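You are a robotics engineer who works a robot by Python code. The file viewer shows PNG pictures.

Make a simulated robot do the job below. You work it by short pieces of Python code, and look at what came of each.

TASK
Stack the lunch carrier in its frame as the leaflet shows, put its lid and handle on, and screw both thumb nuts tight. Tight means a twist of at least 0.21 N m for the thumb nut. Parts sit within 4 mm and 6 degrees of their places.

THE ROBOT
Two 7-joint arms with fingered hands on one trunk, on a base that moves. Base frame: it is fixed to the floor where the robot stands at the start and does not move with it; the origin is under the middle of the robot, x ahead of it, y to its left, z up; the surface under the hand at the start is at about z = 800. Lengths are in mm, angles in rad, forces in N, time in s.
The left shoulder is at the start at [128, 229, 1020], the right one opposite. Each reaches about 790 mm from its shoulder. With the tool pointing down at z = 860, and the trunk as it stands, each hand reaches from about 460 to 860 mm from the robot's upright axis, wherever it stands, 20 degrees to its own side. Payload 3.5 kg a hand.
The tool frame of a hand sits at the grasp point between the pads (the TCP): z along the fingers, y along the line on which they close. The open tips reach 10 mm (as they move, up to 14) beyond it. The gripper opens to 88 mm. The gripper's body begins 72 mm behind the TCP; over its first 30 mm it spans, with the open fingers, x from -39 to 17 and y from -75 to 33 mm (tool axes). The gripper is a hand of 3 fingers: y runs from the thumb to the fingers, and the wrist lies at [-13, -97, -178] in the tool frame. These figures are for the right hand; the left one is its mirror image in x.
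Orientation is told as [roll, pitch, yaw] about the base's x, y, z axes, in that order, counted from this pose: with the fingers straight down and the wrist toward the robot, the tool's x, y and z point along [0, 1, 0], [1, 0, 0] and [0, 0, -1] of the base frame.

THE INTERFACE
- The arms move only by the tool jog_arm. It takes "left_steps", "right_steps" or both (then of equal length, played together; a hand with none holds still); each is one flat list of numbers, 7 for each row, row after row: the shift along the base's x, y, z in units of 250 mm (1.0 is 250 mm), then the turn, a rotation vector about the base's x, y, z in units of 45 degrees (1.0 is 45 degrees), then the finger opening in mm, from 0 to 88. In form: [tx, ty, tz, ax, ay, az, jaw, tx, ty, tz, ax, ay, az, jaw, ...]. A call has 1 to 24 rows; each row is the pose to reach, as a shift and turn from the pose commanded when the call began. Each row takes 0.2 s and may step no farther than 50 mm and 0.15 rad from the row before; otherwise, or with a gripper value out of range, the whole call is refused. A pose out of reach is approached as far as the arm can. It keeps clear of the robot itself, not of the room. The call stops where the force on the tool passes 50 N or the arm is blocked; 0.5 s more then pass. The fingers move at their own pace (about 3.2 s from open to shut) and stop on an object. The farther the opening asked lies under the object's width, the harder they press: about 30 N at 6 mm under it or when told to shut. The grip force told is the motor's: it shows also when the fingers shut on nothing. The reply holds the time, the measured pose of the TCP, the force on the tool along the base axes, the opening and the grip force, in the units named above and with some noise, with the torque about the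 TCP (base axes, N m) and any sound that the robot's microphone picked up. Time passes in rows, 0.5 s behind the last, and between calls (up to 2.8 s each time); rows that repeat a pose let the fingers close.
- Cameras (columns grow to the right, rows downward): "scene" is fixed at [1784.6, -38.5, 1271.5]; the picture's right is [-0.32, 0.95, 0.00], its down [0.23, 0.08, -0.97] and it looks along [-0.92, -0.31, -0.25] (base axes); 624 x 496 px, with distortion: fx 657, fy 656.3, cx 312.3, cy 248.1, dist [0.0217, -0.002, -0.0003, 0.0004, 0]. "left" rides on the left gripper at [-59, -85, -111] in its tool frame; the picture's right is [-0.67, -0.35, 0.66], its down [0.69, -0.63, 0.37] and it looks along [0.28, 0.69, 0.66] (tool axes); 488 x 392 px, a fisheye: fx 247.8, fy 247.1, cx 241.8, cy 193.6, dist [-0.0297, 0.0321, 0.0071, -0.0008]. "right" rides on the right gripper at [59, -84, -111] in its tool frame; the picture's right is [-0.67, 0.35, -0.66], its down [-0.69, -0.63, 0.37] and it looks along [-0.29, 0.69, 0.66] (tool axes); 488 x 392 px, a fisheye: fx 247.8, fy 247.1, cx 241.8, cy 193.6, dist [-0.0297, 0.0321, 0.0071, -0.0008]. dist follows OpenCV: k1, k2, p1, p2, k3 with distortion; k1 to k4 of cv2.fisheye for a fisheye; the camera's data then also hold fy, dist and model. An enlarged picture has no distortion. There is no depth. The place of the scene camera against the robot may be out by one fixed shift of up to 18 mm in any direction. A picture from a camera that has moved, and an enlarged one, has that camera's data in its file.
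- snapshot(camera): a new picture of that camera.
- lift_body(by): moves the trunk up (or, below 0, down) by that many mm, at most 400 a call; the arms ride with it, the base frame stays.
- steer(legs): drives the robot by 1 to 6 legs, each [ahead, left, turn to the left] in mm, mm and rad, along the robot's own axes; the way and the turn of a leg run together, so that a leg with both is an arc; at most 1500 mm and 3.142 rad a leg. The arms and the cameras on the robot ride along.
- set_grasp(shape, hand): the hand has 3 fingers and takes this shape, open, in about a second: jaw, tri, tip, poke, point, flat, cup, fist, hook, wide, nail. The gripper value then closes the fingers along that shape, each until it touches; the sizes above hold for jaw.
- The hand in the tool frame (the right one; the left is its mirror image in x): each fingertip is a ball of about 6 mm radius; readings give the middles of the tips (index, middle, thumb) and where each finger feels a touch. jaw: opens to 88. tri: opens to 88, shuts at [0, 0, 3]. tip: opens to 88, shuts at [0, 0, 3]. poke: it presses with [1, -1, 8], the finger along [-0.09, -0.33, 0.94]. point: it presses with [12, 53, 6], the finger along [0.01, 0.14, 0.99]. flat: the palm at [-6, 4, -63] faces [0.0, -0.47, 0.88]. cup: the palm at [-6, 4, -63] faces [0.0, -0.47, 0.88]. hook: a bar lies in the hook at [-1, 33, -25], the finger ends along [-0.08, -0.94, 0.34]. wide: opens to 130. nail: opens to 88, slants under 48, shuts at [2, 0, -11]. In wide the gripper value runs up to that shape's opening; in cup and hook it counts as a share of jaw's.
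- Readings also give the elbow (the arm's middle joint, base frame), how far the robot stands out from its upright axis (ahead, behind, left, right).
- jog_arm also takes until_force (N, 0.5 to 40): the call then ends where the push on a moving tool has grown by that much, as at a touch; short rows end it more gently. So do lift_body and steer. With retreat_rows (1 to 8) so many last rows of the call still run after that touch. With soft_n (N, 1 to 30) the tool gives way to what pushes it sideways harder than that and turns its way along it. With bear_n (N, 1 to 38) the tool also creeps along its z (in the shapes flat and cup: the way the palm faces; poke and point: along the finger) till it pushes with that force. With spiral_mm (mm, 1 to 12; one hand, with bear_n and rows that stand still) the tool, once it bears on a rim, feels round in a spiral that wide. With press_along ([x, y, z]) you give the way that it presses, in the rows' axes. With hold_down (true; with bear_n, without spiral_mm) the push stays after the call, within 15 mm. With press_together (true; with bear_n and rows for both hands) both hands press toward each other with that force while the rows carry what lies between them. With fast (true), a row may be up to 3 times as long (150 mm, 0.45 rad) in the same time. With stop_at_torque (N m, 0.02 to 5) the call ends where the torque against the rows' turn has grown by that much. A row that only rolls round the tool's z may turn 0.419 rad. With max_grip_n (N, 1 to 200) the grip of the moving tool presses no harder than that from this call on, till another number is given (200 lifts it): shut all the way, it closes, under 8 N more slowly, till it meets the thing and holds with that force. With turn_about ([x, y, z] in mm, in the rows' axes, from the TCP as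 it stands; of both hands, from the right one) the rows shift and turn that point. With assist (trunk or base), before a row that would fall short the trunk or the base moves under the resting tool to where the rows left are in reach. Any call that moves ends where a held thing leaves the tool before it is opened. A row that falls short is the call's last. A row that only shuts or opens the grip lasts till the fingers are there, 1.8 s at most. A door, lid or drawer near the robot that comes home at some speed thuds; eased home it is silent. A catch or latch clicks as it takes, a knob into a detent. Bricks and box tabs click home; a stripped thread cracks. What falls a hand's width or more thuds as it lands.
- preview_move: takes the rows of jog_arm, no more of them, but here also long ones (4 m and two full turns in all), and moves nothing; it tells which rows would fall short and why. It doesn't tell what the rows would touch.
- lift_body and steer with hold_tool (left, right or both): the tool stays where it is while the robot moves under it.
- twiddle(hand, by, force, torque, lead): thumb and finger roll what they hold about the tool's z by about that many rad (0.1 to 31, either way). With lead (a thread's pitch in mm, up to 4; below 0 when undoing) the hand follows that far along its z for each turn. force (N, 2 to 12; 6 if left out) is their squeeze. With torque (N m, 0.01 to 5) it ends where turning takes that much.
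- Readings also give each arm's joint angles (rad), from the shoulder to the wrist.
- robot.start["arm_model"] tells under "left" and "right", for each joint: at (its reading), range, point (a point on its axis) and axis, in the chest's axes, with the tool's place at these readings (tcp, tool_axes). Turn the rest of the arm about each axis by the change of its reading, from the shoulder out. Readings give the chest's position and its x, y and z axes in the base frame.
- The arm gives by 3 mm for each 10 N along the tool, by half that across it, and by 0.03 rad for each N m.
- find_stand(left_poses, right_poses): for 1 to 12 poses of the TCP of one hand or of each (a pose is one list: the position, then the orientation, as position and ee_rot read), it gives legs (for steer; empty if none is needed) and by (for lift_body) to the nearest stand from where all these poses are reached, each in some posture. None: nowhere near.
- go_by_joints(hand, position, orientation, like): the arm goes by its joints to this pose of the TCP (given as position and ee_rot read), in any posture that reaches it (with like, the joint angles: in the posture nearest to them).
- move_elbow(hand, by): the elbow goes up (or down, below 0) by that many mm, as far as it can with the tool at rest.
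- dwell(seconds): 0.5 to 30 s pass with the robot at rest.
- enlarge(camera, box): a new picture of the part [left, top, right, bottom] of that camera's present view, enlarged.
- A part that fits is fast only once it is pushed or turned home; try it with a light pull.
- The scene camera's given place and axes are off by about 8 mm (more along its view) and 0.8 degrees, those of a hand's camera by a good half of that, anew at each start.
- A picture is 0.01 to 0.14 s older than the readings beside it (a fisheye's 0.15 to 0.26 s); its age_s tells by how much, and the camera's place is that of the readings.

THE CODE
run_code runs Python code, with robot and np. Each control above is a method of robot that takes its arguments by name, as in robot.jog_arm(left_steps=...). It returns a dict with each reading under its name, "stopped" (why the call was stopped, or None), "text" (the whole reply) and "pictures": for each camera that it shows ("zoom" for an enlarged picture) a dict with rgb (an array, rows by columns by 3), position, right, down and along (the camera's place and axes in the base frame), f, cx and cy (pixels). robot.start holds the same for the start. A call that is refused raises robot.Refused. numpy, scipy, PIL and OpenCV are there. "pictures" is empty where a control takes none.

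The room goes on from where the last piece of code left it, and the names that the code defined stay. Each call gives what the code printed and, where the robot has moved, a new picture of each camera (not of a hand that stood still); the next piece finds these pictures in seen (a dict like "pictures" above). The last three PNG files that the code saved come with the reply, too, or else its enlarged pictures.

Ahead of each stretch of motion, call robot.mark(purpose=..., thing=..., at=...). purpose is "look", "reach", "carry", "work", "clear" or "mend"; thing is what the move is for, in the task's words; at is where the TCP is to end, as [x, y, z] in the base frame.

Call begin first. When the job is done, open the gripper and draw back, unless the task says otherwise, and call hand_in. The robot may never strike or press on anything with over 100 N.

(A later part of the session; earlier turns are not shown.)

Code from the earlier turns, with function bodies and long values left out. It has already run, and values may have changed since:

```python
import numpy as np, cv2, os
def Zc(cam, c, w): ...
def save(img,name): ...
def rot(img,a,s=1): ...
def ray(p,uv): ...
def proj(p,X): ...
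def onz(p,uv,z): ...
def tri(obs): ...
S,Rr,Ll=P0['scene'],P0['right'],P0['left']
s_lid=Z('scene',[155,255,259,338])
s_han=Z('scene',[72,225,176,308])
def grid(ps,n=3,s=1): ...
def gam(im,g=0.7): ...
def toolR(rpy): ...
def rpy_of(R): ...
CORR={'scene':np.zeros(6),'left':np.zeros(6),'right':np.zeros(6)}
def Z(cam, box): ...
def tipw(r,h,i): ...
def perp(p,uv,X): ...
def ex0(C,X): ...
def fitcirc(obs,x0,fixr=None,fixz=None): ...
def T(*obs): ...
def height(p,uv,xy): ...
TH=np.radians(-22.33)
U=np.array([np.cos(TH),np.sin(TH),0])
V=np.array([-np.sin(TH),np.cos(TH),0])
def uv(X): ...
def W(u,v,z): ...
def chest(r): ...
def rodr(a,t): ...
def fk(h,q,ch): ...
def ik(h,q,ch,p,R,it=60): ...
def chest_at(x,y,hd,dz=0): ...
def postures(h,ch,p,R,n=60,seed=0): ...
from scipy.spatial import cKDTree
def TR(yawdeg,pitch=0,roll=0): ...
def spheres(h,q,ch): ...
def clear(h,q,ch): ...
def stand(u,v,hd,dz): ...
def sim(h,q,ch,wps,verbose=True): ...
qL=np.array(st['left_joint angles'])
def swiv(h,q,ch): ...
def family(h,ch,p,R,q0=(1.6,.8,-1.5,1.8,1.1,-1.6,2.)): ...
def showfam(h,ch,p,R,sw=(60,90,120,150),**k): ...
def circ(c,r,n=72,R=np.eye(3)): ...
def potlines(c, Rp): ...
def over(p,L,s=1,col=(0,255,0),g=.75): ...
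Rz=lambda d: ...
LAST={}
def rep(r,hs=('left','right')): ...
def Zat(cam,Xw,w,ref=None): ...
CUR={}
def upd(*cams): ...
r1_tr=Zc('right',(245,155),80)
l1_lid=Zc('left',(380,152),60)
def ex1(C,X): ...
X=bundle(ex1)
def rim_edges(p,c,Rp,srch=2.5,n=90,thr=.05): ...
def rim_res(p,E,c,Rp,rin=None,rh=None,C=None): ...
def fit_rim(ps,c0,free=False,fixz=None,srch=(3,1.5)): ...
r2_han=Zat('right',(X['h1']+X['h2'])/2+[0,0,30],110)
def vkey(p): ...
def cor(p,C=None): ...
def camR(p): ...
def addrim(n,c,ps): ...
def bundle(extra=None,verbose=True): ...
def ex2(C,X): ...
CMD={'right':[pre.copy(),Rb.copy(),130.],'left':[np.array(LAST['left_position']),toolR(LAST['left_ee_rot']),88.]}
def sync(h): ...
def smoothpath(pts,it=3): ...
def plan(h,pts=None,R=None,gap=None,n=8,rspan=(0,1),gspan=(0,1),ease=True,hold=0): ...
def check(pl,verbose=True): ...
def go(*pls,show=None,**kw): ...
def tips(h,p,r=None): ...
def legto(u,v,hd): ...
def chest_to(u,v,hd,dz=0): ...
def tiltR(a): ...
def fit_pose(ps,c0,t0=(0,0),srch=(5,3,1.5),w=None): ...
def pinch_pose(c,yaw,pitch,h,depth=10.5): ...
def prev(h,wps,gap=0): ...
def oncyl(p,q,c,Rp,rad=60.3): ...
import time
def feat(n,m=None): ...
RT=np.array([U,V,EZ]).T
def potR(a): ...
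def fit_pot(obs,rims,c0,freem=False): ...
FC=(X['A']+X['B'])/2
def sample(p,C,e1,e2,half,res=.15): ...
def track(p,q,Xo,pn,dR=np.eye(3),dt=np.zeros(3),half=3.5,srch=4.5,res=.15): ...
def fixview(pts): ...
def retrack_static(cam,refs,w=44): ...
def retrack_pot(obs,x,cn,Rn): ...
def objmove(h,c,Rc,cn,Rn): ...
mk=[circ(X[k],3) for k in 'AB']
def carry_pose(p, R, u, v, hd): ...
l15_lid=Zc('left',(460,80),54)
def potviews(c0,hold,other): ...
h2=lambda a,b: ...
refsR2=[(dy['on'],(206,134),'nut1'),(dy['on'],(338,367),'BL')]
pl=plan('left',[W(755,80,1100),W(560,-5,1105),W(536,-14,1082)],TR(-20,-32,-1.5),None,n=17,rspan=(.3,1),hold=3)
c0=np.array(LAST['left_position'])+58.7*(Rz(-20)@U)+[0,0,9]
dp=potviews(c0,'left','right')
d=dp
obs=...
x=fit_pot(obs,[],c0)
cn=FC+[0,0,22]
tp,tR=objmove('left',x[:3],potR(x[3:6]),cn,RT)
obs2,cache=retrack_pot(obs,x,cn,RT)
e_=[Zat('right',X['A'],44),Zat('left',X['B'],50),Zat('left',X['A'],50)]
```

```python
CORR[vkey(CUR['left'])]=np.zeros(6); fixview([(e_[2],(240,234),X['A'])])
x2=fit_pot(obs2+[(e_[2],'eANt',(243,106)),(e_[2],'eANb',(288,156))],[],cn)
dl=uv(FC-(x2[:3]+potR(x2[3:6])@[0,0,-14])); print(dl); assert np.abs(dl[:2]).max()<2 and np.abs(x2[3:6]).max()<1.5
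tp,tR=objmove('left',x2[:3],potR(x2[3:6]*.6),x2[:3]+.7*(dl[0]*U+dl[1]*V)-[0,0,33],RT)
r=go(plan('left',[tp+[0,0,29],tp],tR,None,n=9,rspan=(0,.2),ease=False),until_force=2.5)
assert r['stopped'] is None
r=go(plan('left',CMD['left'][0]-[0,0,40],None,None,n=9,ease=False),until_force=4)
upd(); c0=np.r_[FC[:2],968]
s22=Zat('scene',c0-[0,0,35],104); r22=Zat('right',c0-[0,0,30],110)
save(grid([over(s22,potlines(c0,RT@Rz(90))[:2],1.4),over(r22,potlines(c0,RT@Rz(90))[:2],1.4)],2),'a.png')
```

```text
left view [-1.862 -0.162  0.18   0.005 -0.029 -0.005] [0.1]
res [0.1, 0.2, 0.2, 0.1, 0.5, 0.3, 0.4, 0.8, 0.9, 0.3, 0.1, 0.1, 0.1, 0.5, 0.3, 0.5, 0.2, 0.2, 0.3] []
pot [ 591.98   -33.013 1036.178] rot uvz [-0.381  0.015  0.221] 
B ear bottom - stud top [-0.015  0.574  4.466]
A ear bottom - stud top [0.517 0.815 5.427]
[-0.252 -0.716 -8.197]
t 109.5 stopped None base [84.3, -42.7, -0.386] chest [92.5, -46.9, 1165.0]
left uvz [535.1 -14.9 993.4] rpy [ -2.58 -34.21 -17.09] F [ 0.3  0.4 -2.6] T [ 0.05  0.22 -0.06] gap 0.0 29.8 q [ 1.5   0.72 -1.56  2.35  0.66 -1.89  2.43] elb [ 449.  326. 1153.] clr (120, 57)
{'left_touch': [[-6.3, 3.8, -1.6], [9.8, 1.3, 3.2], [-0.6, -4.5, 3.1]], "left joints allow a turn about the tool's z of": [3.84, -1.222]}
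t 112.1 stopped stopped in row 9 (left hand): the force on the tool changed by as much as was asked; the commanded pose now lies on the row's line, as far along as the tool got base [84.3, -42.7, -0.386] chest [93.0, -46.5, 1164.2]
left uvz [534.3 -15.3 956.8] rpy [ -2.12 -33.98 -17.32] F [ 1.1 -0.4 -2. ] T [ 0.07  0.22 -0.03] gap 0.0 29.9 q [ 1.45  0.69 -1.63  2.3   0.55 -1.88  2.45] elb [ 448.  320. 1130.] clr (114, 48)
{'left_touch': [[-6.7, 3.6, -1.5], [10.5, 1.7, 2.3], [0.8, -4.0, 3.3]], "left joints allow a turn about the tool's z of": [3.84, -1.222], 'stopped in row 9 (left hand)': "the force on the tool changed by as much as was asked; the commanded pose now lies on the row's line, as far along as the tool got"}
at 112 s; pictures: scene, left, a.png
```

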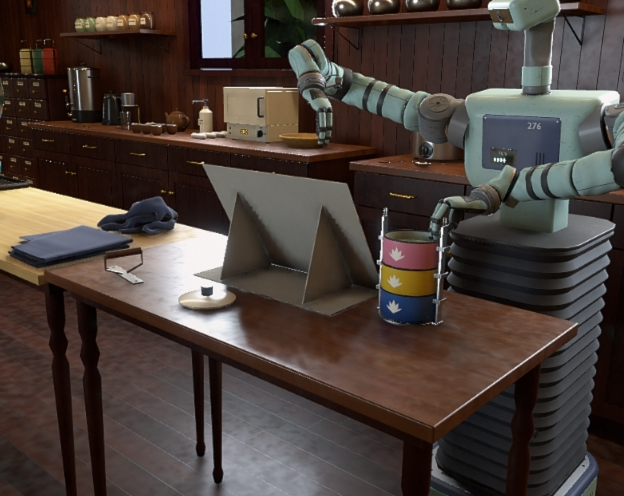

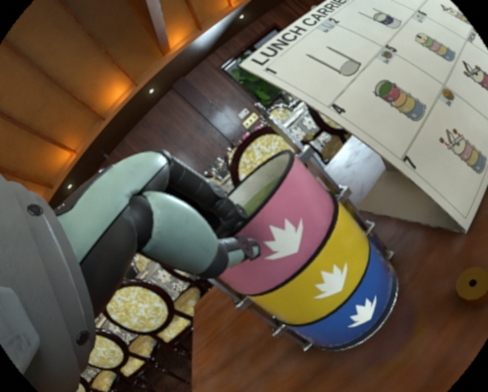

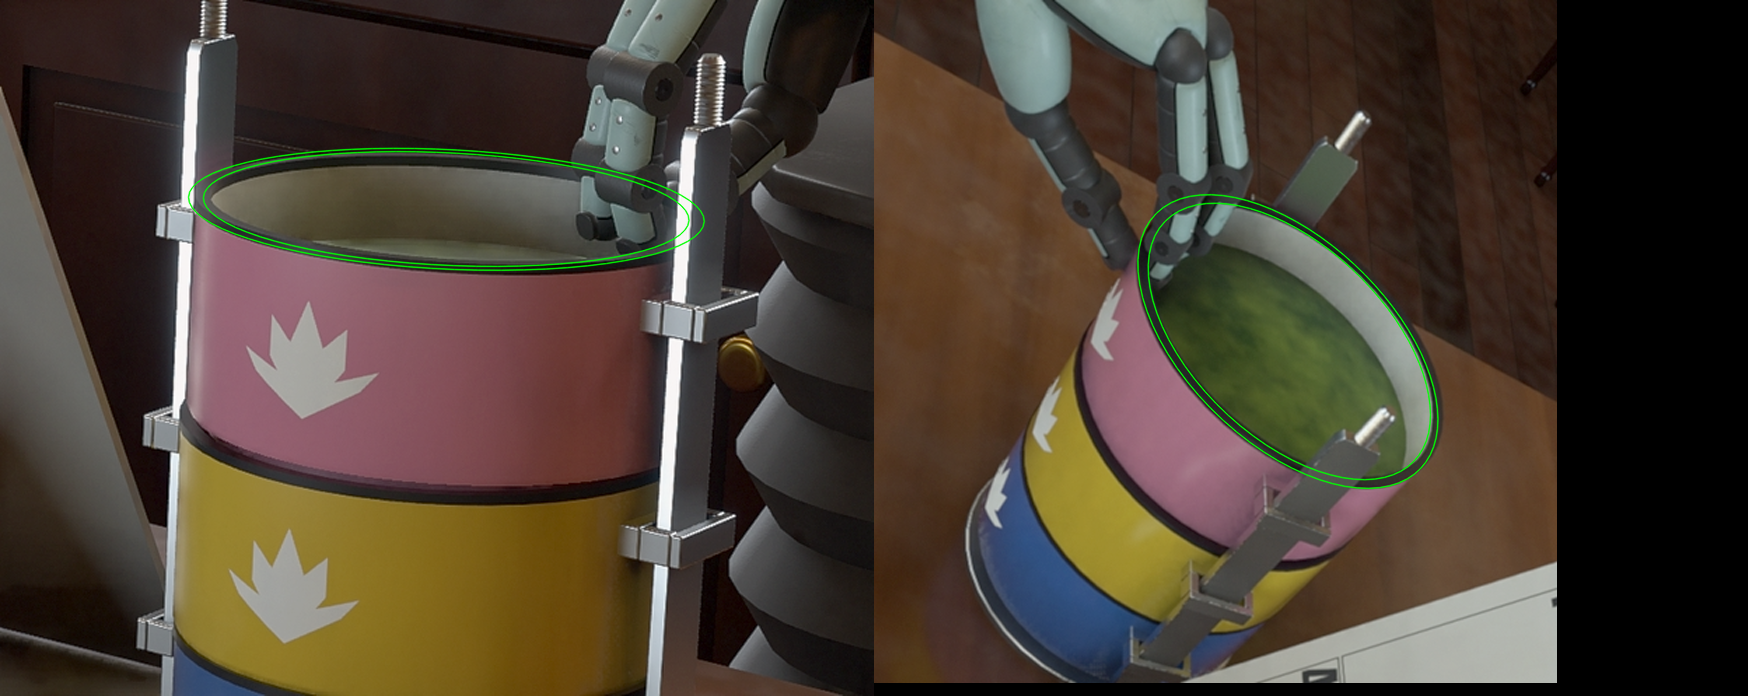

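```python
KN,res=T((s_lid,(311,184)),(l1_lid,(214,232)),(l15_lid,(183,237))); print('knob top',uv(KN),res)
print('dia',np.linalg.norm(height(s_lid,(275,200),KN)-height(s_lid,(347,200),KN)),'knob base',height(s_lid,(312,236),KN)[2],'lid edge',height(s_lid,(312,259),KN)[2])
g1,res1=T((s_han,(204,181)),(r1_tr,(303,313))); g2,res2=T((s_han,(408,150)),(r2_han,(329,348)),(r1_tr,(222,395)))
print('grip ends',uv(g1),res1,uv(g2),res2,'bar mid',uv((X['h1']+X['h2'])/2),np.degrees(np.arctan2(*uv(X['h2']-X['h1'])[[1,0]])))
HM=(X['h1']+X['h2'])/2; print(height(s_han,(306,145),HM),height(s_han,(306,189),HM))
def wflip(q):
    q=np.array(q); return np.r_[q[:4],q[4]-np.sign(q[4])*2.5,.4,q[6]+np.sign(q[4])*2.5]
for sd in [(110,-300,-45,0),(110,-260,-60,0),(110,-380,-45,0),(110,-300,-50,80)]:
    c_=chest_to(*sd); print('stand',sd,uv(fk('left',qL,c_)[2][1]).round())
    for yaw in (-50,-75,-100):
        for q0 in [(1.6,1.2,-1.5,1.4,1.5,-.6,.5),(1.8,1.2,-2.2,1.4,-.5,.4,1.5)]:
            F=[o for o in family('left',c_,KN-[0,0,6],TR(yaw),q0=q0) if o[2]>.2]
            if F:
                o=max(F,key=lambda o:o[3][0]); print('  yaw',yaw,'sw %.0f'%o[0],o[1].round(2),o[3])
```

```text
knob top [ 818.512 -392.77   836.423] [0.8, 0.7, 1.3]
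dia 25.204757727165646 knob base 817.8112064472575 lid edge 809.1889016677223
grip ends [ 874.199 -688.441  859.635] [1.1, 1.1] [ 789.877 -674.555  857.704] [0.4, 0.8, 0.4] bar mid [ 831.433 -682.331  805.378] 79.28072773737486
[ 509.674 -946.825  866.199] [ 510.302 -947.708  848.146]
stand (110, -300, -45, 0) [ 314. -179. 1196.]
  yaw -50 sw 146 [ 1.66  1.24 -2.36  1.39  1.88 -0.06  0.33] (19, 160)
  yaw -75 sw 121 [ 1.21  1.31 -1.62  1.19  2.58 -0.56 -0.77] (11, 100)
  yaw -75 sw 147 [ 1.58  1.2  -2.32  1.18  0.1   0.48  1.49] (34, 152)
  yaw -100 sw 251 [ 1.49  0.47  2.32  0.84 -0.61 -1.76 -1.58] (-27, 189)
  yaw -100 sw 150 [ 1.47  1.09 -2.28  0.84 -0.08  1.03  1.06] (28, 136)
stand (110, -260, -60, 0) [ 338. -196. 1196.]
  yaw -50 sw 144 [ 1.58  1.57 -2.34  1.54  0.64 -0.09  1.54] (27, 168)
  yaw -50 sw 144 [ 1.57  1.57 -2.33  1.54  0.69 -0.1   1.5 ] (27, 168)
  yaw -75 sw 128 [ 0.89  1.61 -1.44  1.36  2.66 -0.43 -0.85] (32, 120)
  yaw -75 sw 148 [ 1.52  1.53 -2.35  1.35  0.24  0.4   1.37] (47, 165)
  yaw -100 sw 107 [ 0.57  1.42 -0.83  1.07  2.63 -1.04 -1.05] (-8, 69)
  yaw -100 sw 152 [ 1.42  1.43 -2.3   1.08  0.02  0.9   1.02] (54, 155)
stand (110, -380, -45, 0) [ 314. -259. 1196.]
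  yaw -50 sw 142 [ 1.56  1.46 -2.27  1.48  2.53 -0.07 -0.5 ] (15, 159)
  yaw -50 sw 144 [ 1.6   1.44 -2.33  1.48 -0.21  0.06  2.21] (16, 163)
  yaw -75 sw 120 [ 0.96  1.47 -1.38  1.27  2.62 -0.63 -0.89] (3, 101)
  yaw -75 sw 147 [ 1.52  1.39 -2.29  1.26  0.08  0.54  1.34] (32, 163)
  yaw -100 sw 254 [ 1.45  0.55  2.31  0.95 -0.54 -1.92 -1.67] (-24, 238)
  yaw -100 sw 151 [ 1.45  1.26 -2.29  0.95 -0.09  1.06  0.93] (36, 165)
stand (110, -300, -50, 80) [ 324. -197. 1276.]
  yaw -50 sw 144 [ 1.29  1.26 -2.1   1.28 -0.33 -0.04  2.44] (25, 174)
  yaw -50 sw 144 [ 1.29  1.26 -2.09  1.28 -0.24 -0.04  2.34] (25, 174)
  yaw -75 sw 118 [ 0.86  1.25 -1.35  1.05  2.6  -0.52 -0.95] (20, 120)
  yaw -75 sw 155 [ 1.33  1.17 -2.29  1.04  0.48  0.51  1.12] (44, 184)
  yaw -100 sw 97 [ 0.8   1.04 -0.95  0.65  2.59 -1.16 -1.23] (-10, 98)
  yaw -100 sw 159 [ 1.22  1.03 -2.27  0.65  0.11  1.06  0.89] (39, 169)
at 112 s; pictures: none, as the robot has not moved
```

```python
leaf=np.array([(1-t)*((1-s)*X['BL']+s*X['TL'])+t*((1-s)*X['BR']+s*X['TR'])+3*U for s in np.linspace(0,1,30) for t in np.linspace(0,1,44)]); KL=cKDTree(leaf)
def spheres(h,q,ch):
    p,R,P,A=fk(h,q,ch); sx=1 if h=='right' else -1
    def t(x,y,z): return p+R@[sx*x,y,z]
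    caps=[(P[1],P[3],50),(P[3],P[4],48),(P[4],P[5],42),(P[5],P[5],54),(P[6],t(-12,-45,-109),40),(t(-8,-30,-90),t(-3,10,-78),24),(t(59,-90,-117),t(59,-90,-117),20),(t(2,-30,-80),t(0,-35,-35),13),(t(0,-35,-35),t(0,-26,2),8),(t(-2,20,-65),t(-2,38,-30),15),(t(-2,38,-30),t(-2,26,-2),13)]
    C=[];r=[]
    for a,b,rr in caps:
        for s in np.linspace(0,1,max(1,int(np.linalg.norm(a-b)/12))): C.append(a+(b-a)*s); r.append(rr)
    return np.array(C),np.array(r)
GL=KN-[0,0,6]
for sd in [(110,-230,-60),(110,-170,-70)]:
  for yaw,roll,pitch in [(-75,0,0),(-85,8,0),(-85,12,0),(-70,10,5)]:
    c_=chest_to(*sd); R_=TR(yaw,pitch,-roll)
    F=[o for o in family('left',c_,GL,R_,q0=(1.8,1.2,-2.2,1.4,-.3,.4,1.5)) if o[2]>.25]
    if not F: continue
    o=max(F,key=lambda o:o[3][0]); print(sd,yaw,roll,pitch,'sw %.0f'%o[0],o[1].round(2),o[3],uv(fk('left',o[1],c_)[2][5]).round())
    q=sim('left',o[1],c_,[(GL+[0,0,100],R_),(GL+[0,0,290],R_)])
```

```text
(110, -230, -60) -75 0 0 sw 147 [ 1.51  1.47 -2.29  1.31  0.14  0.37  1.51] (47, 154) [ 806. -296. 1008.]
left [ 819. -393.  930.] q [ 1.96  1.62 -2.53  1.43 -0.43  0.48  2.01] elb [ 634. -130. 1268.] clear [ 51 167] err 0.000
left [ 819. -393. 1120.] q [ 2.54  1.78 -2.51  1.36 -1.2   1.11  2.36] elb [ 612.  -84. 1298.] clear [ 48 194] err 0.000
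(110, -230, -60) -85 8 0 sw 153 [ 1.43  1.36 -2.31  1.03  0.1   0.84  1.32] (48, 144) [ 847. -293. 1005.]
left [ 819. -393.  930.] q [ 1.83  1.51 -2.51  1.19 -0.16  0.89  1.54] elb [ 641. -161. 1255.] clear [ 66 156] err 0.000
left [ 819. -393. 1120.] q [ 2.37  1.64 -2.53  1.12 -0.81  1.32  1.9 ] elb [ 617. -121. 1309.] clear [ 80 191] err 0.000
(110, -230, -60) -85 12 0 sw 152 [ 1.35  1.34 -2.22  0.93  0.01  0.97  1.36] (40, 134) [ 859. -292. 1002.]
left [ 819. -393.  930.] q [ 1.71  1.51 -2.38  1.11 -0.22  1.01  1.56] elb [ 644. -162. 1241.] clear [ 58 146] err 0.000
left [ 819. -393. 1120.] q [ 2.31  1.6  -2.53  1.03 -0.72  1.4   1.83] elb [ 620. -134. 1308.] clear [ 89 182] err 0.000
(110, -230, -60) -70 10 5 sw 146 [ 1.43  1.42 -2.2   1.15 -0.12  0.61  1.83] (52, 145) [ 831. -301. 1011.]
left [ 819. -393.  930.] q [ 1.86  1.56 -2.45  1.28 -0.41  0.71  2.07] elb [ 639. -148. 1260.] clear [ 66 157] err 0.000
left [ 819. -393. 1120.] q [ 2.44  1.66 -2.53  1.2  -1.    1.24  2.32] elb [ 615. -113. 1311.] clear [ 68 193] err 0.000
(110, -170, -70) -75 0 0 sw 146 [ 1.39  1.6  -2.21  1.32  0.14  0.34  1.56] (50, 150) [ 806. -296. 1008.]
left [ 819. -393.  930.] q [ 1.97  1.79 -2.52  1.44 -0.62  0.47  2.19] elb [ 643. -115. 1260.] clear [ 51 162] err 0.000
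left [ 819. -393. 1120.] q [ 2.43  1.97 -2.25  1.38 -1.5   1.25  2.46] elb [ 632.  -70. 1261.] clear [ 48 180] err 0.000
(110, -170, -70) -85 8 0 sw 156 [ 1.36  1.48 -2.31  1.05  0.19  0.82  1.31] (53, 143) [ 847. -293. 1005.]
left [ 819. -393.  930.] q [ 1.83  1.66 -2.53  1.2  -0.19  0.85  1.6 ] elb [ 647. -150. 1254.] clear [ 70 154] err 0.000
left [ 819. -393. 1120.] q [ 2.46  1.83 -2.48  1.12 -1.08  1.36  2.03] elb [ 633. -102. 1283.] clear [ 80 183] err 0.000
(110, -170, -70) -85 12 0 sw 155 [ 1.27  1.46 -2.22  0.95  0.11  0.94  1.35] (45, 133) [ 859. -292. 1002.]
left [ 819. -393.  930.] q [ 1.68  1.65 -2.37  1.12 -0.23  0.97  1.61] elb [ 651. -152. 1242.] clear [ 63 145] err 0.000
left [ 819. -393. 1120.] q [ 2.33  1.8  -2.41  1.05 -0.98  1.43  1.97] elb [ 635. -113. 1285.] clear [ 89 176] err 0.000
(110, -170, -70) -70 10 5 sw 149 [ 1.36  1.54 -2.2   1.16 -0.04  0.58  1.83] (57, 145) [ 831. -301. 1011.]
left [ 819. -393.  930.] q [ 1.86  1.71 -2.47  1.29 -0.48  0.69  2.16] elb [ 646. -137. 1257.] clear [ 66 156] err 0.000
left [ 819. -393. 1120.] q [ 2.5   1.86 -2.44  1.2  -1.3   1.34  2.44] elb [ 633.  -95. 1280.] clear [ 68 184] err 0.000
at 112 s; pictures: none, as the robot has not moved
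```

```python
def basenow():
    x,y,h=LAST['robot x, y, heading']; b=uv([x,y,0]); return np.array([b[0],b[1],np.degrees(h-TH)])
def simhold(h,q,b0,b1,p,R):
    em=0;cl=[]
    for t in np.linspace(0,1,30):
        c_=chest_to(*(np.array(b0)*(1-t)+np.array(b1)*t)); q,e=ik(h,q,c_,p,R); em=max(em,e); cl.append(clear(h,q,c_))
    print('hold',q.round(2),np.min(cl,0),'err %.3f'%em,'sw %.0f'%swiv(h,q,c_)); return q
SC=(110,-220,-60); cC=chest_to(*SC); RL=TR(-72,0,-6)
mid=(W(700,-50,1125),TR(-50))
q=sim('left',np.array(LAST['left_joint angles']),chest(LAST),[(W(540,-15,1060),TR(-20,-25)),mid])
q=simhold('left',q,basenow(),SC,*mid)
q=sim('left',q,cC,[(GL+[0,40,290],RL)]); print(swiv('left',q,cC))
q2=sim('left',q,cC,[(GL+[0,0,100],RL),(GL,RL)]); print(swiv('left',q2,cC))
for zz in (170,100):
    q2=sim('left',q,cC,[(GL+[0,0,zz],RL)])
    F=family('left',cC,GL+[0,0,zz],RL,q0=q2)
    for o in F[len(F)//2::3]: print('  sw %.0f'%o[0],o[1].round(2),o[3],uv(fk('left',o[1],cC)[2][3]).round())
```

```text
left [ 540.  -15. 1060.] q [ 1.73  0.82 -1.41  2.32  1.07 -1.72  2.23] elb [ 444.  331. 1229.] clear [132  53] err 0.000
left [ 700.  -50. 1125.] q [ 1.87  0.55 -1.26  1.06  2.06 -1.28  0.42] elb [ 457.  242. 1253.] clear [92 73] err 0.000
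hold [ 2.59  2.54 -1.51  1.65  2.79 -2.83  1.02] [102 100] err 0.394 sw 37
left [ 803. -356. 1120.] q [ 2.67  1.92 -2.53  1.42  2.49 -1.24 -0.03] elb [ 609.  -43. 1273.] clear [120  71] err 0.000
98.84259226134414
left [ 819. -393.  930.] q [ 1.65  1.65 -2.11  1.37  2.83 -0.61 -0.66] elb [ 640. -113. 1244.] clear [ 56 170] err 0.000
left [ 819. -393.  830.] q [ 1.07  1.5  -1.62  1.23  2.83 -0.51 -0.81] elb [ 650. -126. 1170.] clear [ 31 113] err 0.000
128.64146565997308
left [ 819. -393. 1000.] q [ 2.13  1.68 -2.5   1.38  2.82 -0.73 -0.53] elb [ 627. -105. 1282.] clear [ 75 198] err 0.000
  sw 108 [ 0.97  1.74 -1.05  1.39  2.43 -0.94 -0.18] (75, 150) [ 635.  -75. 1222.]
  sw 112 [ 1.25  1.76 -1.39  1.4   2.49 -0.89 -0.24] (75, 161) [ 634.  -79. 1236.]
  sw 116 [ 1.53  1.76 -1.73  1.4   2.56 -0.84 -0.3 ] (75, 171) [ 632.  -84. 1248.]
  sw 120 [ 1.81  1.74 -2.06  1.39  2.64 -0.8  -0.38] (75, 182) [ 630.  -91. 1261.]
  sw 125 [ 2.06  1.7  -2.39  1.38  2.77 -0.75 -0.48] (75, 194) [ 628. -101. 1276.]
  sw 330 [ 1.02  0.49  1.12  1.4   1.29 -2.76  0.24] (-42, 142) [ 573. -307. 1027.]
  sw 351 [ 0.84  0.61  0.88  1.39  1.51 -2.59  0.34] (-44, 94) [ 589. -253. 1007.]
left [ 819. -393.  930.] q [ 1.65  1.65 -2.11  1.37  2.83 -0.61 -0.66] elb [ 640. -113. 1244.] clear [ 56 170] err 0.000
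  sw 111 [ 0.82  1.65 -1.02  1.37  2.39 -0.79 -0.29] (58, 127) [ 641.  -82. 1192.]
  sw 117 [ 1.07  1.68 -1.36  1.37  2.51 -0.72 -0.39] (58, 141) [ 641.  -90. 1209.]
  sw 122 [ 1.32  1.68 -1.69  1.37  2.63 -0.66 -0.49] (58, 153) [ 641.  -98. 1224.]
  sw 128 [ 1.57  1.66 -2.01  1.37  2.77 -0.62 -0.61] (58, 165) [ 640. -109. 1239.]
  sw 312 [ 1.12  0.36  1.42  1.37  0.72 -2.42 -0.33] (-37, 171) [ 546. -341. 1028.]
  sw 327 [ 0.96  0.4   1.21  1.37  1.   -2.45 -0.12] (-43, 144) [ 552. -306.  998.]
  sw 347 [ 0.78  0.5   0.97  1.36  1.26 -2.36  0.04] (-46, 103) [ 564. -256.  977.]
at 112 s; pictures: none, as the robot has not moved
```

```python
import itertools
out=[]; t0=time.time()
for sd in [(110,-220,-60),(110,-300,-50),(110,-130,-65)]:
    c_=chest_to(*sd)
    for yaw,pitch,roll in itertools.product((-35,-50,-62),(0,8,15),(0,-6,-12)):
        F=[o for o in family('left',c_,GL,TR(yaw,pitch,roll),q0=(1.2,1.4,-1.6,1.3,1.8,-.5,0)) if o[2]>.25 and o[1][5]<-.12 and o[0]<180]
        if F: o=max(F,key=lambda o:o[3][0]); out.append((o[3][0],sd,yaw,pitch,roll,round(o[0]),o[1].round(2)))
for o in sorted(out,key=lambda o:-o[0])[:25]: print(o)
print(time.time()-t0)
```

```text
(52, (110, -220, -60), -50, 15, -6, 143, array([ 1.52,  1.38, -2.22,  1.21,  2.57, -0.51, -0.01]))
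(51, (110, -220, -60), -62, 15, 0, 142, array([ 1.54,  1.37, -2.22,  1.22,  2.52, -0.53, -0.2 ]))
(50, (110, -220, -60), -35, 15, -12, 144, array([ 1.54,  1.41, -2.26,  1.26,  2.52, -0.43,  0.29]))
(48, (110, -220, -60), -50, 15, 0, 145, array([ 1.6 ,  1.36, -2.31,  1.26,  2.33, -0.47,  0.18]))
(48, (110, -220, -60), -62, 15, -6, 135, array([ 1.36,  1.4 , -1.96,  1.14,  2.59, -0.67, -0.22]))
(47, (110, -220, -60), -35, 15, -6, 143, array([ 1.56,  1.39, -2.26,  1.29,  2.22, -0.46,  0.56]))
(46, (110, -220, -60), -62, 8, 0, 143, array([ 1.54,  1.43, -2.24,  1.31,  2.54, -0.33, -0.33]))
(46, (110, -300, -50), -50, 15, -6, 141, array([ 1.54,  1.31, -2.19,  1.2 ,  2.6 , -0.55, -0.11]))
(46, (110, -130, -65), -35, 15, -12, 142, array([ 1.47,  1.32, -2.17,  1.1 ,  2.5 , -0.51,  0.44]))
(46, (110, -130, -65), -50, 15, -6, 141, array([ 1.45,  1.29, -2.12,  1.03,  2.57, -0.61,  0.12]))
(45, (110, -220, -60), -50, 8, -6, 141, array([ 1.5 ,  1.45, -2.2 ,  1.32,  2.43, -0.32, -0.02]))
(45, (110, -220, -60), -62, 8, -6, 134, array([ 1.3 ,  1.47, -1.9 ,  1.24,  2.57, -0.49, -0.34]))
(45, (110, -300, -50), -62, 15, 0, 140, array([ 1.55,  1.3 , -2.19,  1.22,  2.54, -0.56, -0.3 ]))
(44, (110, -220, -60), -50, 8, -12, 135, array([ 1.3 ,  1.49, -1.91,  1.27,  2.57, -0.43, -0.13]))
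(44, (110, -220, -60), -50, 15, -12, 133, array([ 1.29,  1.43, -1.87,  1.15,  2.56, -0.65,  0.01]))
(44, (110, -130, -65), -62, 15, 0, 140, array([ 1.46,  1.28, -2.12,  1.03,  2.53, -0.62, -0.09]))
(43, (110, -300, -50), -35, 15, -12, 142, array([ 1.55,  1.33, -2.22,  1.25,  2.56, -0.47,  0.18]))
(43, (110, -300, -50), -50, 15, 0, 143, array([ 1.61,  1.29, -2.27,  1.27,  2.36, -0.48,  0.07]))
(43, (110, -130, -65), -35, 15, -6, 144, array([ 1.53,  1.28, -2.24,  1.11,  2.34, -0.53,  0.59]))
(43, (110, -130, -65), -50, 8, -6, 143, array([ 1.5 ,  1.34, -2.2 ,  1.17,  2.48, -0.36,  0.09]))
(43, (110, -130, -65), -62, 8, 0, 145, array([ 1.53,  1.32, -2.25,  1.16,  2.6 , -0.38, -0.24]))
(42, (110, -220, -60), -35, 15, 0, 140, array([ 1.56,  1.38, -2.21,  1.31,  1.96, -0.54,  0.78]))
(42, (110, -300, -50), -35, 15, -6, 144, array([ 1.62,  1.3 , -2.3 ,  1.28,  2.34, -0.45,  0.37]))
(42, (110, -130, -65), -50, 15, 0, 139, array([ 1.47,  1.29, -2.1 ,  1.08,  2.29, -0.61,  0.32]))
(40, (110, -220, -60), -35, 8, -12, 142, array([ 1.51,  1.47, -2.22,  1.38,  2.13, -0.24,  0.53]))
7.8299477100372314
at 112 s; pictures: none, as the robot has not moved
```

```python
RL=TR(-58,6,-4); GL=KN-[0,0,5]
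for pu,yw,sv,sh in [(720,-35,-220,0),(740,-25,-220,-10),(740,-35,-220,-10),(700,-20,-220,-10)]:
    print('---',pu,yw,sv,sh)
    q=sim('left',np.array(LAST['left_joint angles']),chest(LAST),[(W(540,-15,1060),TR(-20,-25)),(W(pu,20,1125),TR(yw,6))])
    c1_=chest_to(105,sv,sh); p_,R_=fk('left',q,c1_)[:2]; print(uv(p_),clear('left',q,c1_))
    q=simhold('left',q,(105,sv,sh),SC,p_,R_)
    q=sim('left',q,cC,[(GL+[0,10,270],RL),(GL+[0,0,100],RL),(GL,RL)]); print(swiv('left',q,cC))
```

```text
--- 720 -35 -220 0
left [ 540.  -15. 1060.] q [ 1.73  0.82 -1.41  2.32  1.07 -1.72  2.23] elb [ 444.  331. 1229.] clear [132  53] err 0.000
left [ 720.   20. 1125.] q [ 1.87  0.63 -1.29  1.04  2.06 -1.43  0.64] elb [ 454.  264. 1259.] clear [131  63] err 0.000
[ 730.895 -194.866 1125.   ] (67, 173)
hold [ 1.69  2.48 -1.43  2.06  2.14 -1.44  0.83] [ 67 173] err 0.000 sw 93
left [ 815. -384. 1101.] q [ 1.71  1.81 -1.57  1.44  2.27 -1.26  0.38] elb [ 624.  -74. 1267.] clear [ 70 186] err 0.000
left [ 819. -393.  931.] q [ 1.41  1.68 -1.72  1.45  2.15 -0.68  0.17] elb [ 640. -102. 1231.] clear [ 44 159] err 0.000
left [ 819. -393.  831.] q [ 1.2   1.51 -1.73  1.33  2.19 -0.43 -0.01] elb [ 651. -133. 1185.] clear [ 39 125] err 0.000
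128.64177301751394
--- 740 -25 -220 -10
left [ 540.  -15. 1060.] q [ 1.73  0.82 -1.41  2.32  1.07 -1.72  2.23] elb [ 444.  331. 1229.] clear [132  53] err 0.000
left [ 740.   20. 1125.] q [ 1.88  0.55 -1.28  0.92  1.98 -1.47  0.79] elb [ 456.  242. 1257.] clear [131  62] err 0.000
[ 745.433 -307.48  1125.   ] (73, 216)
hold [ 1.68  2.13 -1.39  1.95  2.03 -1.48  1.12] [ 73 202] err 0.000 sw 96
left [ 815. -384. 1101.] q [ 1.66  1.81 -1.51  1.44  2.27 -1.26  0.38] elb [ 624.  -74. 1266.] clear [ 81 185] err 0.000
left [ 819. -393.  931.] q [ 1.36  1.68 -1.66  1.45  2.14 -0.7   0.18] elb [ 641. -101. 1228.] clear [ 44 156] err 0.000
left [ 819. -393.  831.] q [ 1.16  1.51 -1.68  1.33  2.16 -0.45  0.01] elb [ 651. -130. 1182.] clear [ 37 123] err 0.000
127.35717071794915
--- 740 -35 -220 -10
left [ 540.  -15. 1060.] q [ 1.73  0.82 -1.41  2.32  1.07 -1.72  2.23] elb [ 444.  331. 1229.] clear [132  53] err 0.000
left [ 740.   20. 1125.] q [ 1.87  0.55 -1.27  0.87  2.07 -1.45  0.55] elb [ 457.  242. 1254.] clear [130  61] err 0.000
[ 745.432 -307.48  1124.999] (75, 214)
hold [ 1.65  2.14 -1.38  1.92  2.1  -1.4   0.86] [ 75 203] err 0.000 sw 96
left [ 815. -384. 1101.] q [ 1.63  1.81 -1.47  1.44  2.26 -1.27  0.39] elb [ 624.  -74. 1265.] clear [ 83 184] err 0.000
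left [ 819. -393.  931.] q [ 1.33  1.68 -1.62  1.46  2.13 -0.7   0.19] elb [ 641. -100. 1227.] clear [ 44 155] err 0.000
left [ 819. -393.  831.] q [ 1.14  1.52 -1.65  1.33  2.15 -0.46  0.02] elb [ 651. -129. 1180.] clear [ 36 121] err 0.000
126.56976311481627
--- 700 -20 -220 -10
left [ 540.  -15. 1060.] q [ 1.73  0.82 -1.41  2.32  1.07 -1.72  2.23] elb [ 444.  331. 1229.] clear [132  53] err 0.000
left [ 700.   20. 1125.] q [ 1.89  0.68 -1.32  1.22  1.94 -1.5   1.09] elb [ 449.  276. 1267.] clear [135  66] err 0.000
[ 706.034 -300.362 1125.014] (53, 225)
hold [ 1.77  2.18 -1.41  2.13  2.02 -1.6   1.37] [ 53 204] err 0.000 sw 94
left [ 815. -384. 1101.] q [ 1.74  1.81 -1.6   1.44  2.27 -1.25  0.37] elb [ 623.  -74. 1268.] clear [ 57 187] err 0.000
left [ 819. -393.  931.] q [ 1.43  1.68 -1.75  1.45  2.16 -0.67  0.16] elb [ 640. -103. 1233.] clear [ 44 160] err 0.000
left [ 819. -393.  831.] q [ 1.21  1.51 -1.76  1.33  2.21 -0.42 -0.03] elb [ 651. -134. 1186.] clear [ 40 127] err 0.000
129.34682016953124
at 112 s; pictures: none, as the robot has not moved
```

```python
print('counter foot',uv(onz(cor(S),(612,445),0)),uv(onz(cor(S),(400,172),900)),uv(onz(cor(S),(310,158),900)))
robot.mark(purpose='clear',thing='pink pot',at=W(540,-15,1060).tolist())
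r=go(plan('left',None,None,20,n=1)); assert r['left_finger_gap']>12
robot.mark(purpose='reach',thing='lid',at=GL.tolist())
pl=plan('left',[W(532,-15,1085),W(725,20,1125)],TR(-30,6),46,n=12,rspan=(.15,1),gspan=(.3,.4)); check(pl)
r=go(pl); upd()
s23=Z('scene',[335,200,495,330]); r23=Zat('right',np.r_[FC[:2],920],120)
save(grid([gam(s23['rgb']),gam(r23['rgb'])],2),'a.png'); save(over(Zat('scene',np.r_[FC[:2],945],104),mk,2),'b.png')
```

```text
counter foot [-624.895   72.267    0.   ] [-517.715 -808.182  900.   ] [ -593.103 -1352.427   900.   ]
t 113.6 stopped None base [84.3, -42.7, -0.386] chest [92.6, -46.4, 1164.3]
left uvz [534.3 -15.8 956.5] rpy [ -2.01 -34.03 -17.38] F [ 0.5 -0.4 -0.5] T [ 0.01  0.02 -0.01] gap 19.4 0.0 q [ 1.44  0.69 -1.63  2.3   0.55 -1.88  2.45] elb [ 446.  321. 1130.] clr (129, 53)
{'left_mean force': [0.18, 0.24, -0.28], 'right_mean force': [0.11, 0.07, 0.17], "left joints allow a turn about the tool's z of": [3.84, -1.222]}
left step 32.0 0.091 clear [129  53] err 0.000 [ 1.89  0.61 -1.32  1.02  2.04 -1.43  0.73] | every row is in reach
t 116.6 stopped None base [84.3, -42.7, -0.386] chest [93.1, -46.7, 1164.1]
left uvz [ 727.9   20.  1123.9] rpy [ -0.29   5.67 -29.92] F [-0.8 -0.5  0.7] T [-0.02  0.    0.01] gap 43.5 0.0 q [ 1.86  0.62 -1.27  1.04  2.   -1.45  0.75] elb [ 452.  264. 1256.] clr (177, 150)
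{"left joints allow a turn about the tool's z of": [0.698, -1.396]}
at 117 s; pictures: scene, left, a.png, b.png
```

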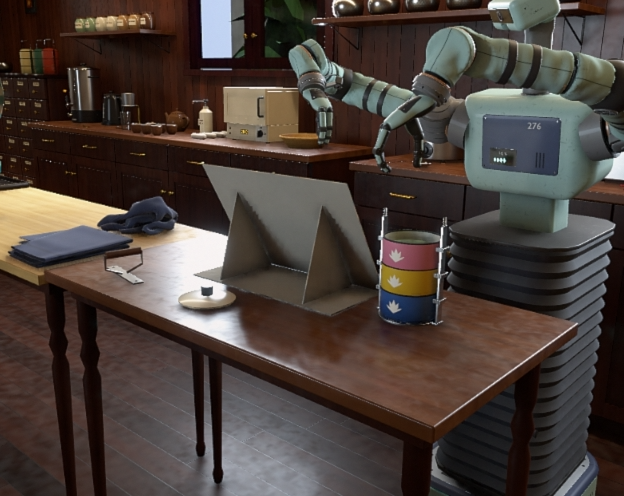

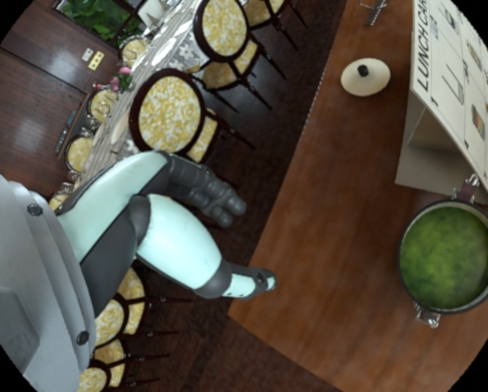

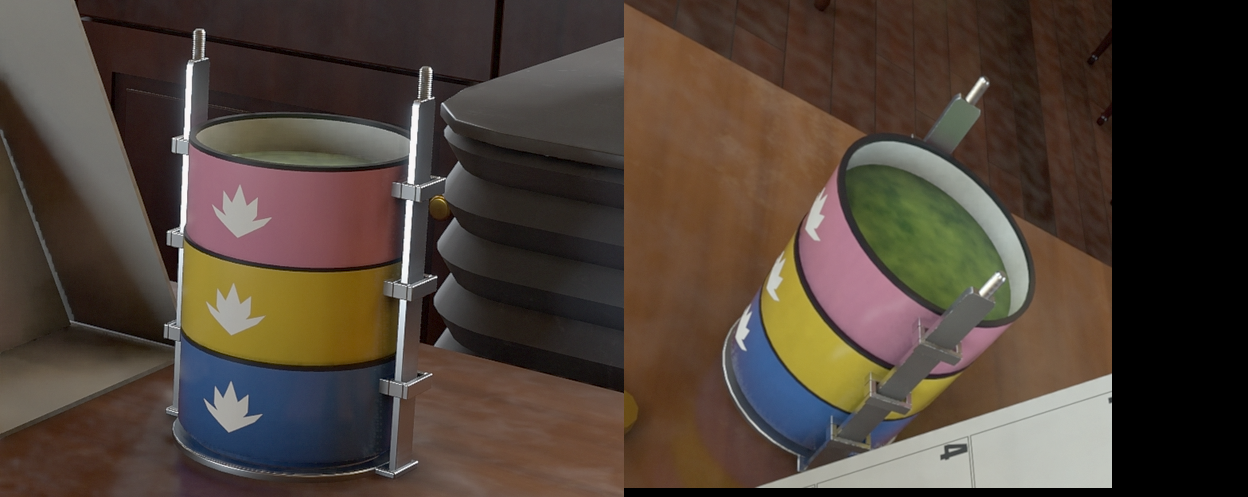

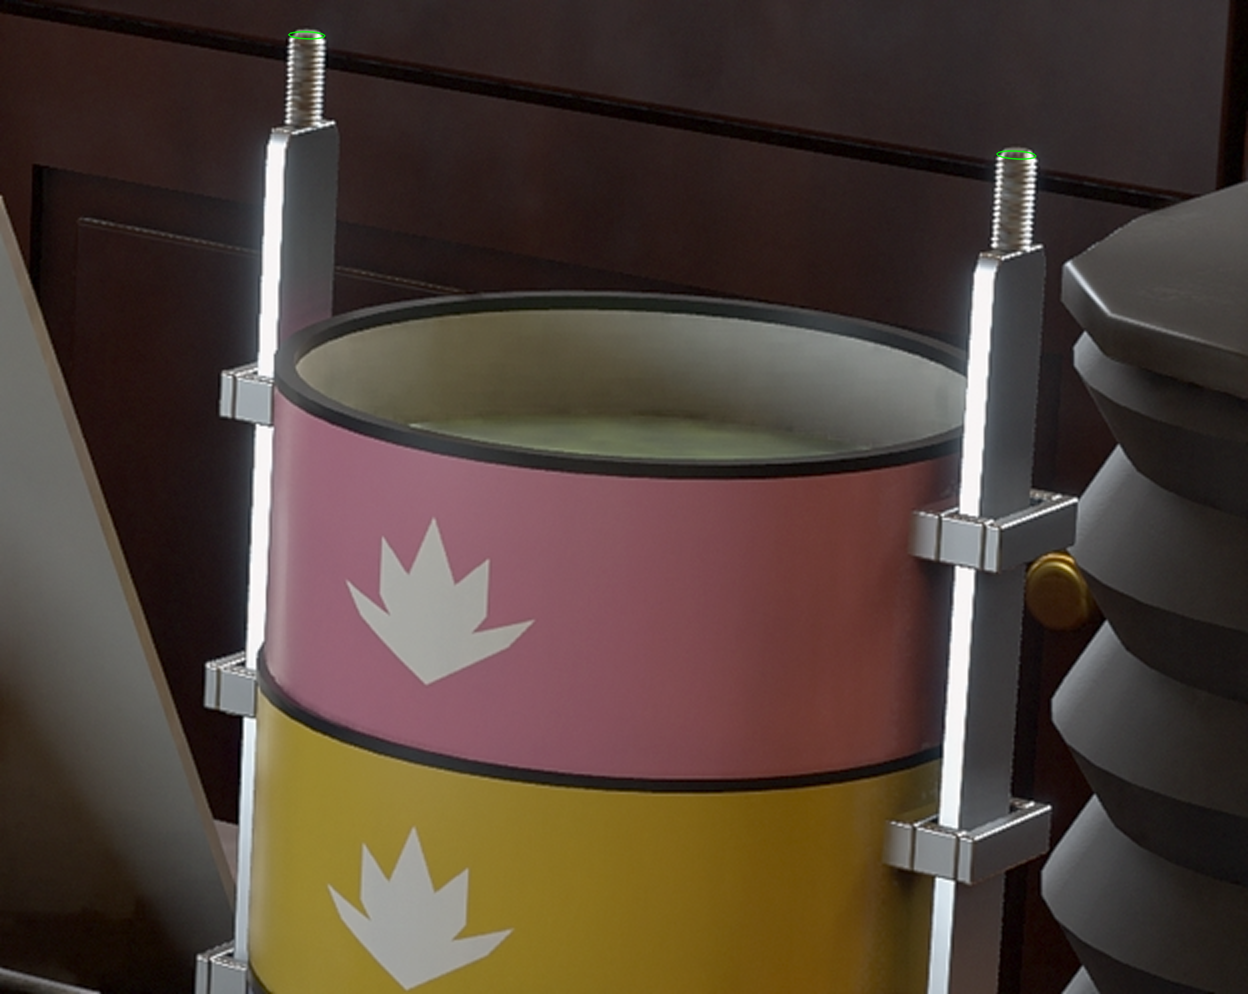

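```python
retrack_static('right',refsR2)
TOP,tt=fit_pose([s23,r23],np.r_[FC[:2],966.5],srch=(3,1.5))
r=rep(robot.steer(legs=[legto(103,-220,-12)])); assert r['stopped'] is None
r=rep(robot.steer(legs=[legto(*SC)],hold_tool='left')); assert r['stopped'] is None
sync('left'); sync('right')
pl=plan('left',[GL+[0,0,270],GL+[0,0,45]],RL,46,n=12,rspan=(0,.5),hold=2); check(pl)
sim('left',np.array(LAST['left_joint angles']),chest(LAST),[(GL+[0,0,270],RL),(GL+[0,0,45],RL),(GL,RL)])
```

```text
nut1 0.99 BL 1.0 right view [-1.076 -0.336 -0.489  0.023 -0.13   0.018] [0.1, 0.1]
rim [591.873 -32.365 965.619] tilt about u,v [-0.423  0.179] [68, 84] [0.21, 0.1]
t 118.9 stopped None base [6.9, -243.4, -0.614] chest [16.4, -250.6, 1165.3]
left uvz [ 724.2 -330.6 1123.4] rpy [  0.06   5.67 -42.24] F [-0.6 -0.7 -0.9] T [-0.03  0.01  0.03] gap 43.5 0.0 q [ 1.86  0.62 -1.27  1.04  2.   -1.45  0.75] elb [ 509.  -38. 1257.] clr (62, 217)
right uvz [ 445.7 -632.2 1128.5] rpy [ 0.4  -0.57 42.38] F [-0.5  0.1  0.6] T [-0.   -0.02 -0.01] gap 16.7 0.1 q [ 1.04  1.8  -0.61  1.92  2.59 -1.37 -0.11] elb [ 101. -758. 1251.] clr (211, 524)
t 125.9 stopped None base [18.3, -241.3, -1.429] chest [21.4, -253.6, 1164.2]
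left uvz [ 724.9 -327.6 1123.4] rpy [ -0.23   5.79 -42.07] F [-1.   0.  -0.5] T [-0.01 -0.02 -0.01] gap 43.5 0.0 q [ 1.62  2.08 -1.31  1.99  2.05 -1.43  1.05] elb [ 581.    3. 1277.] clr (61, 202)
right uvz [  48.7 -751.5 1128.4] rpy [ 0.46 -0.46 -4.43] F [-0.5 -0.1  0.1] T [-0.01  0.03  0.02] gap 16.7 0.1 q [ 1.04  1.79 -0.61  1.91  2.59 -1.37 -0.11] elb [-280. -590. 1249.] clr (572, 683)
left step 33.4 0.059 clear [ 44 131] err 0.000 [ 1.18  1.57 -1.56  1.39  2.07 -0.6   0.16] | every row is in reach
left [ 819. -393. 1101.] q [ 1.58  1.74 -1.39  1.39  2.25 -1.29  0.41] elb [ 630.  -82. 1259.] clear [ 70 179] err 0.000
left [ 819. -393.  876.] q [ 1.18  1.57 -1.55  1.39  2.07 -0.6   0.16] elb [ 648. -108. 1196.] clear [ 44 131] err 0.000
left [ 819. -393.  831.] q [ 1.1   1.49 -1.55  1.32  2.07 -0.5   0.09] elb [ 651. -121. 1172.] clear [ 31 113] err 0.000
at 126 s; pictures: scene, right, left, 382_zoom.png, 383_zoom.png
```

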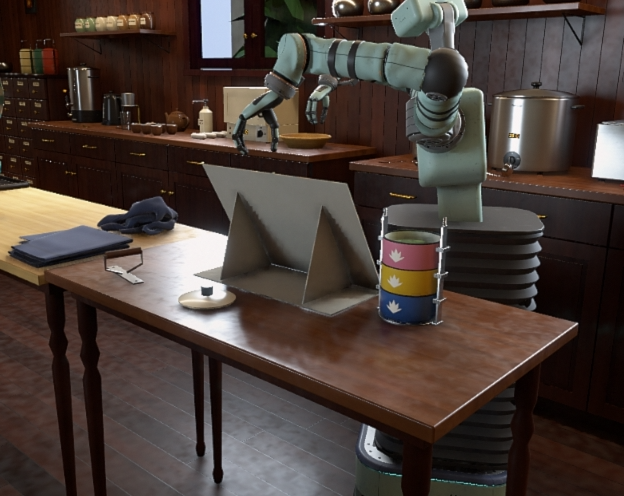

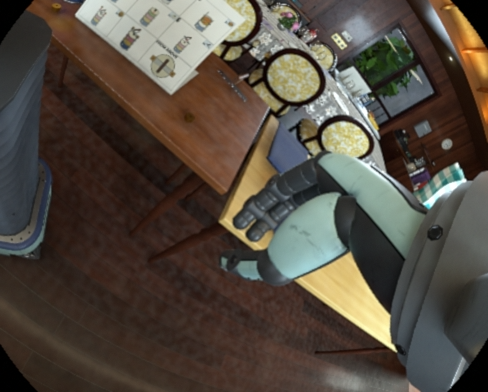

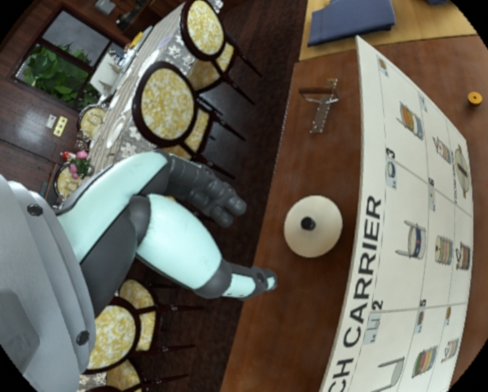

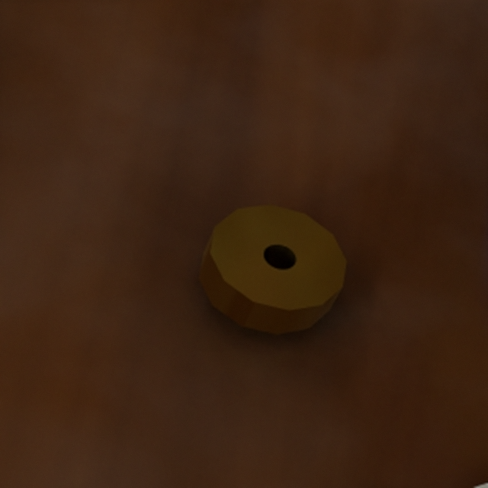

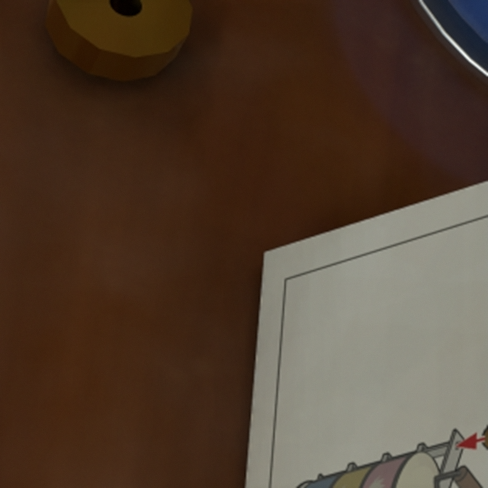

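```python
upd(); l24_lid=Zat('left',KN,80)
r=go(pl); upd(); st25=dict(LAST)
s25=Zat('scene',KN+[0,0,15],104); l25=Zat('left',KN,110); s25w=Z('scene',[170,60,490,320])
kn=[circ(KN,12.5),circ(KN-[0,0,18.6],12.5),circ(KN-[0,0,27.5],60)]
save(grid([over(s25,kn+tips('left',s25)),over(l25,kn+tips('left',l25)),gam(s25w['rgb']),over(l24_lid,kn)],2),'a.png'); print(r['left_fingertips'])
```

```text
t 128.9 stopped None base [18.3, -241.3, -1.427] chest [21.3, -252.6, 1166.0]
left uvz [ 818.1 -393.1  877.3] rpy [ -4.13   5.84 -57.77] F [-0.  -0.2  1.3] T [-0.07  0.01 -0.02] gap 43.6 0.1 q [ 1.16  1.58 -1.53  1.4   2.06 -0.59  0.16] elb [ 646. -109. 1195.] clr (55, 132)
{'left_mean force': [0.13, 0.04, 0.14], 'right_mean force': [0.15, 0.04, 0.13], "left joints allow a turn about the tool's z of": [1.047, 0.0]}
[[-5.1, 29.4, 3.2], [9.8, 28.8, 3.4], [0.7, -29.0, 2.9]]
at 129 s; pictures: scene, left, a.png
```

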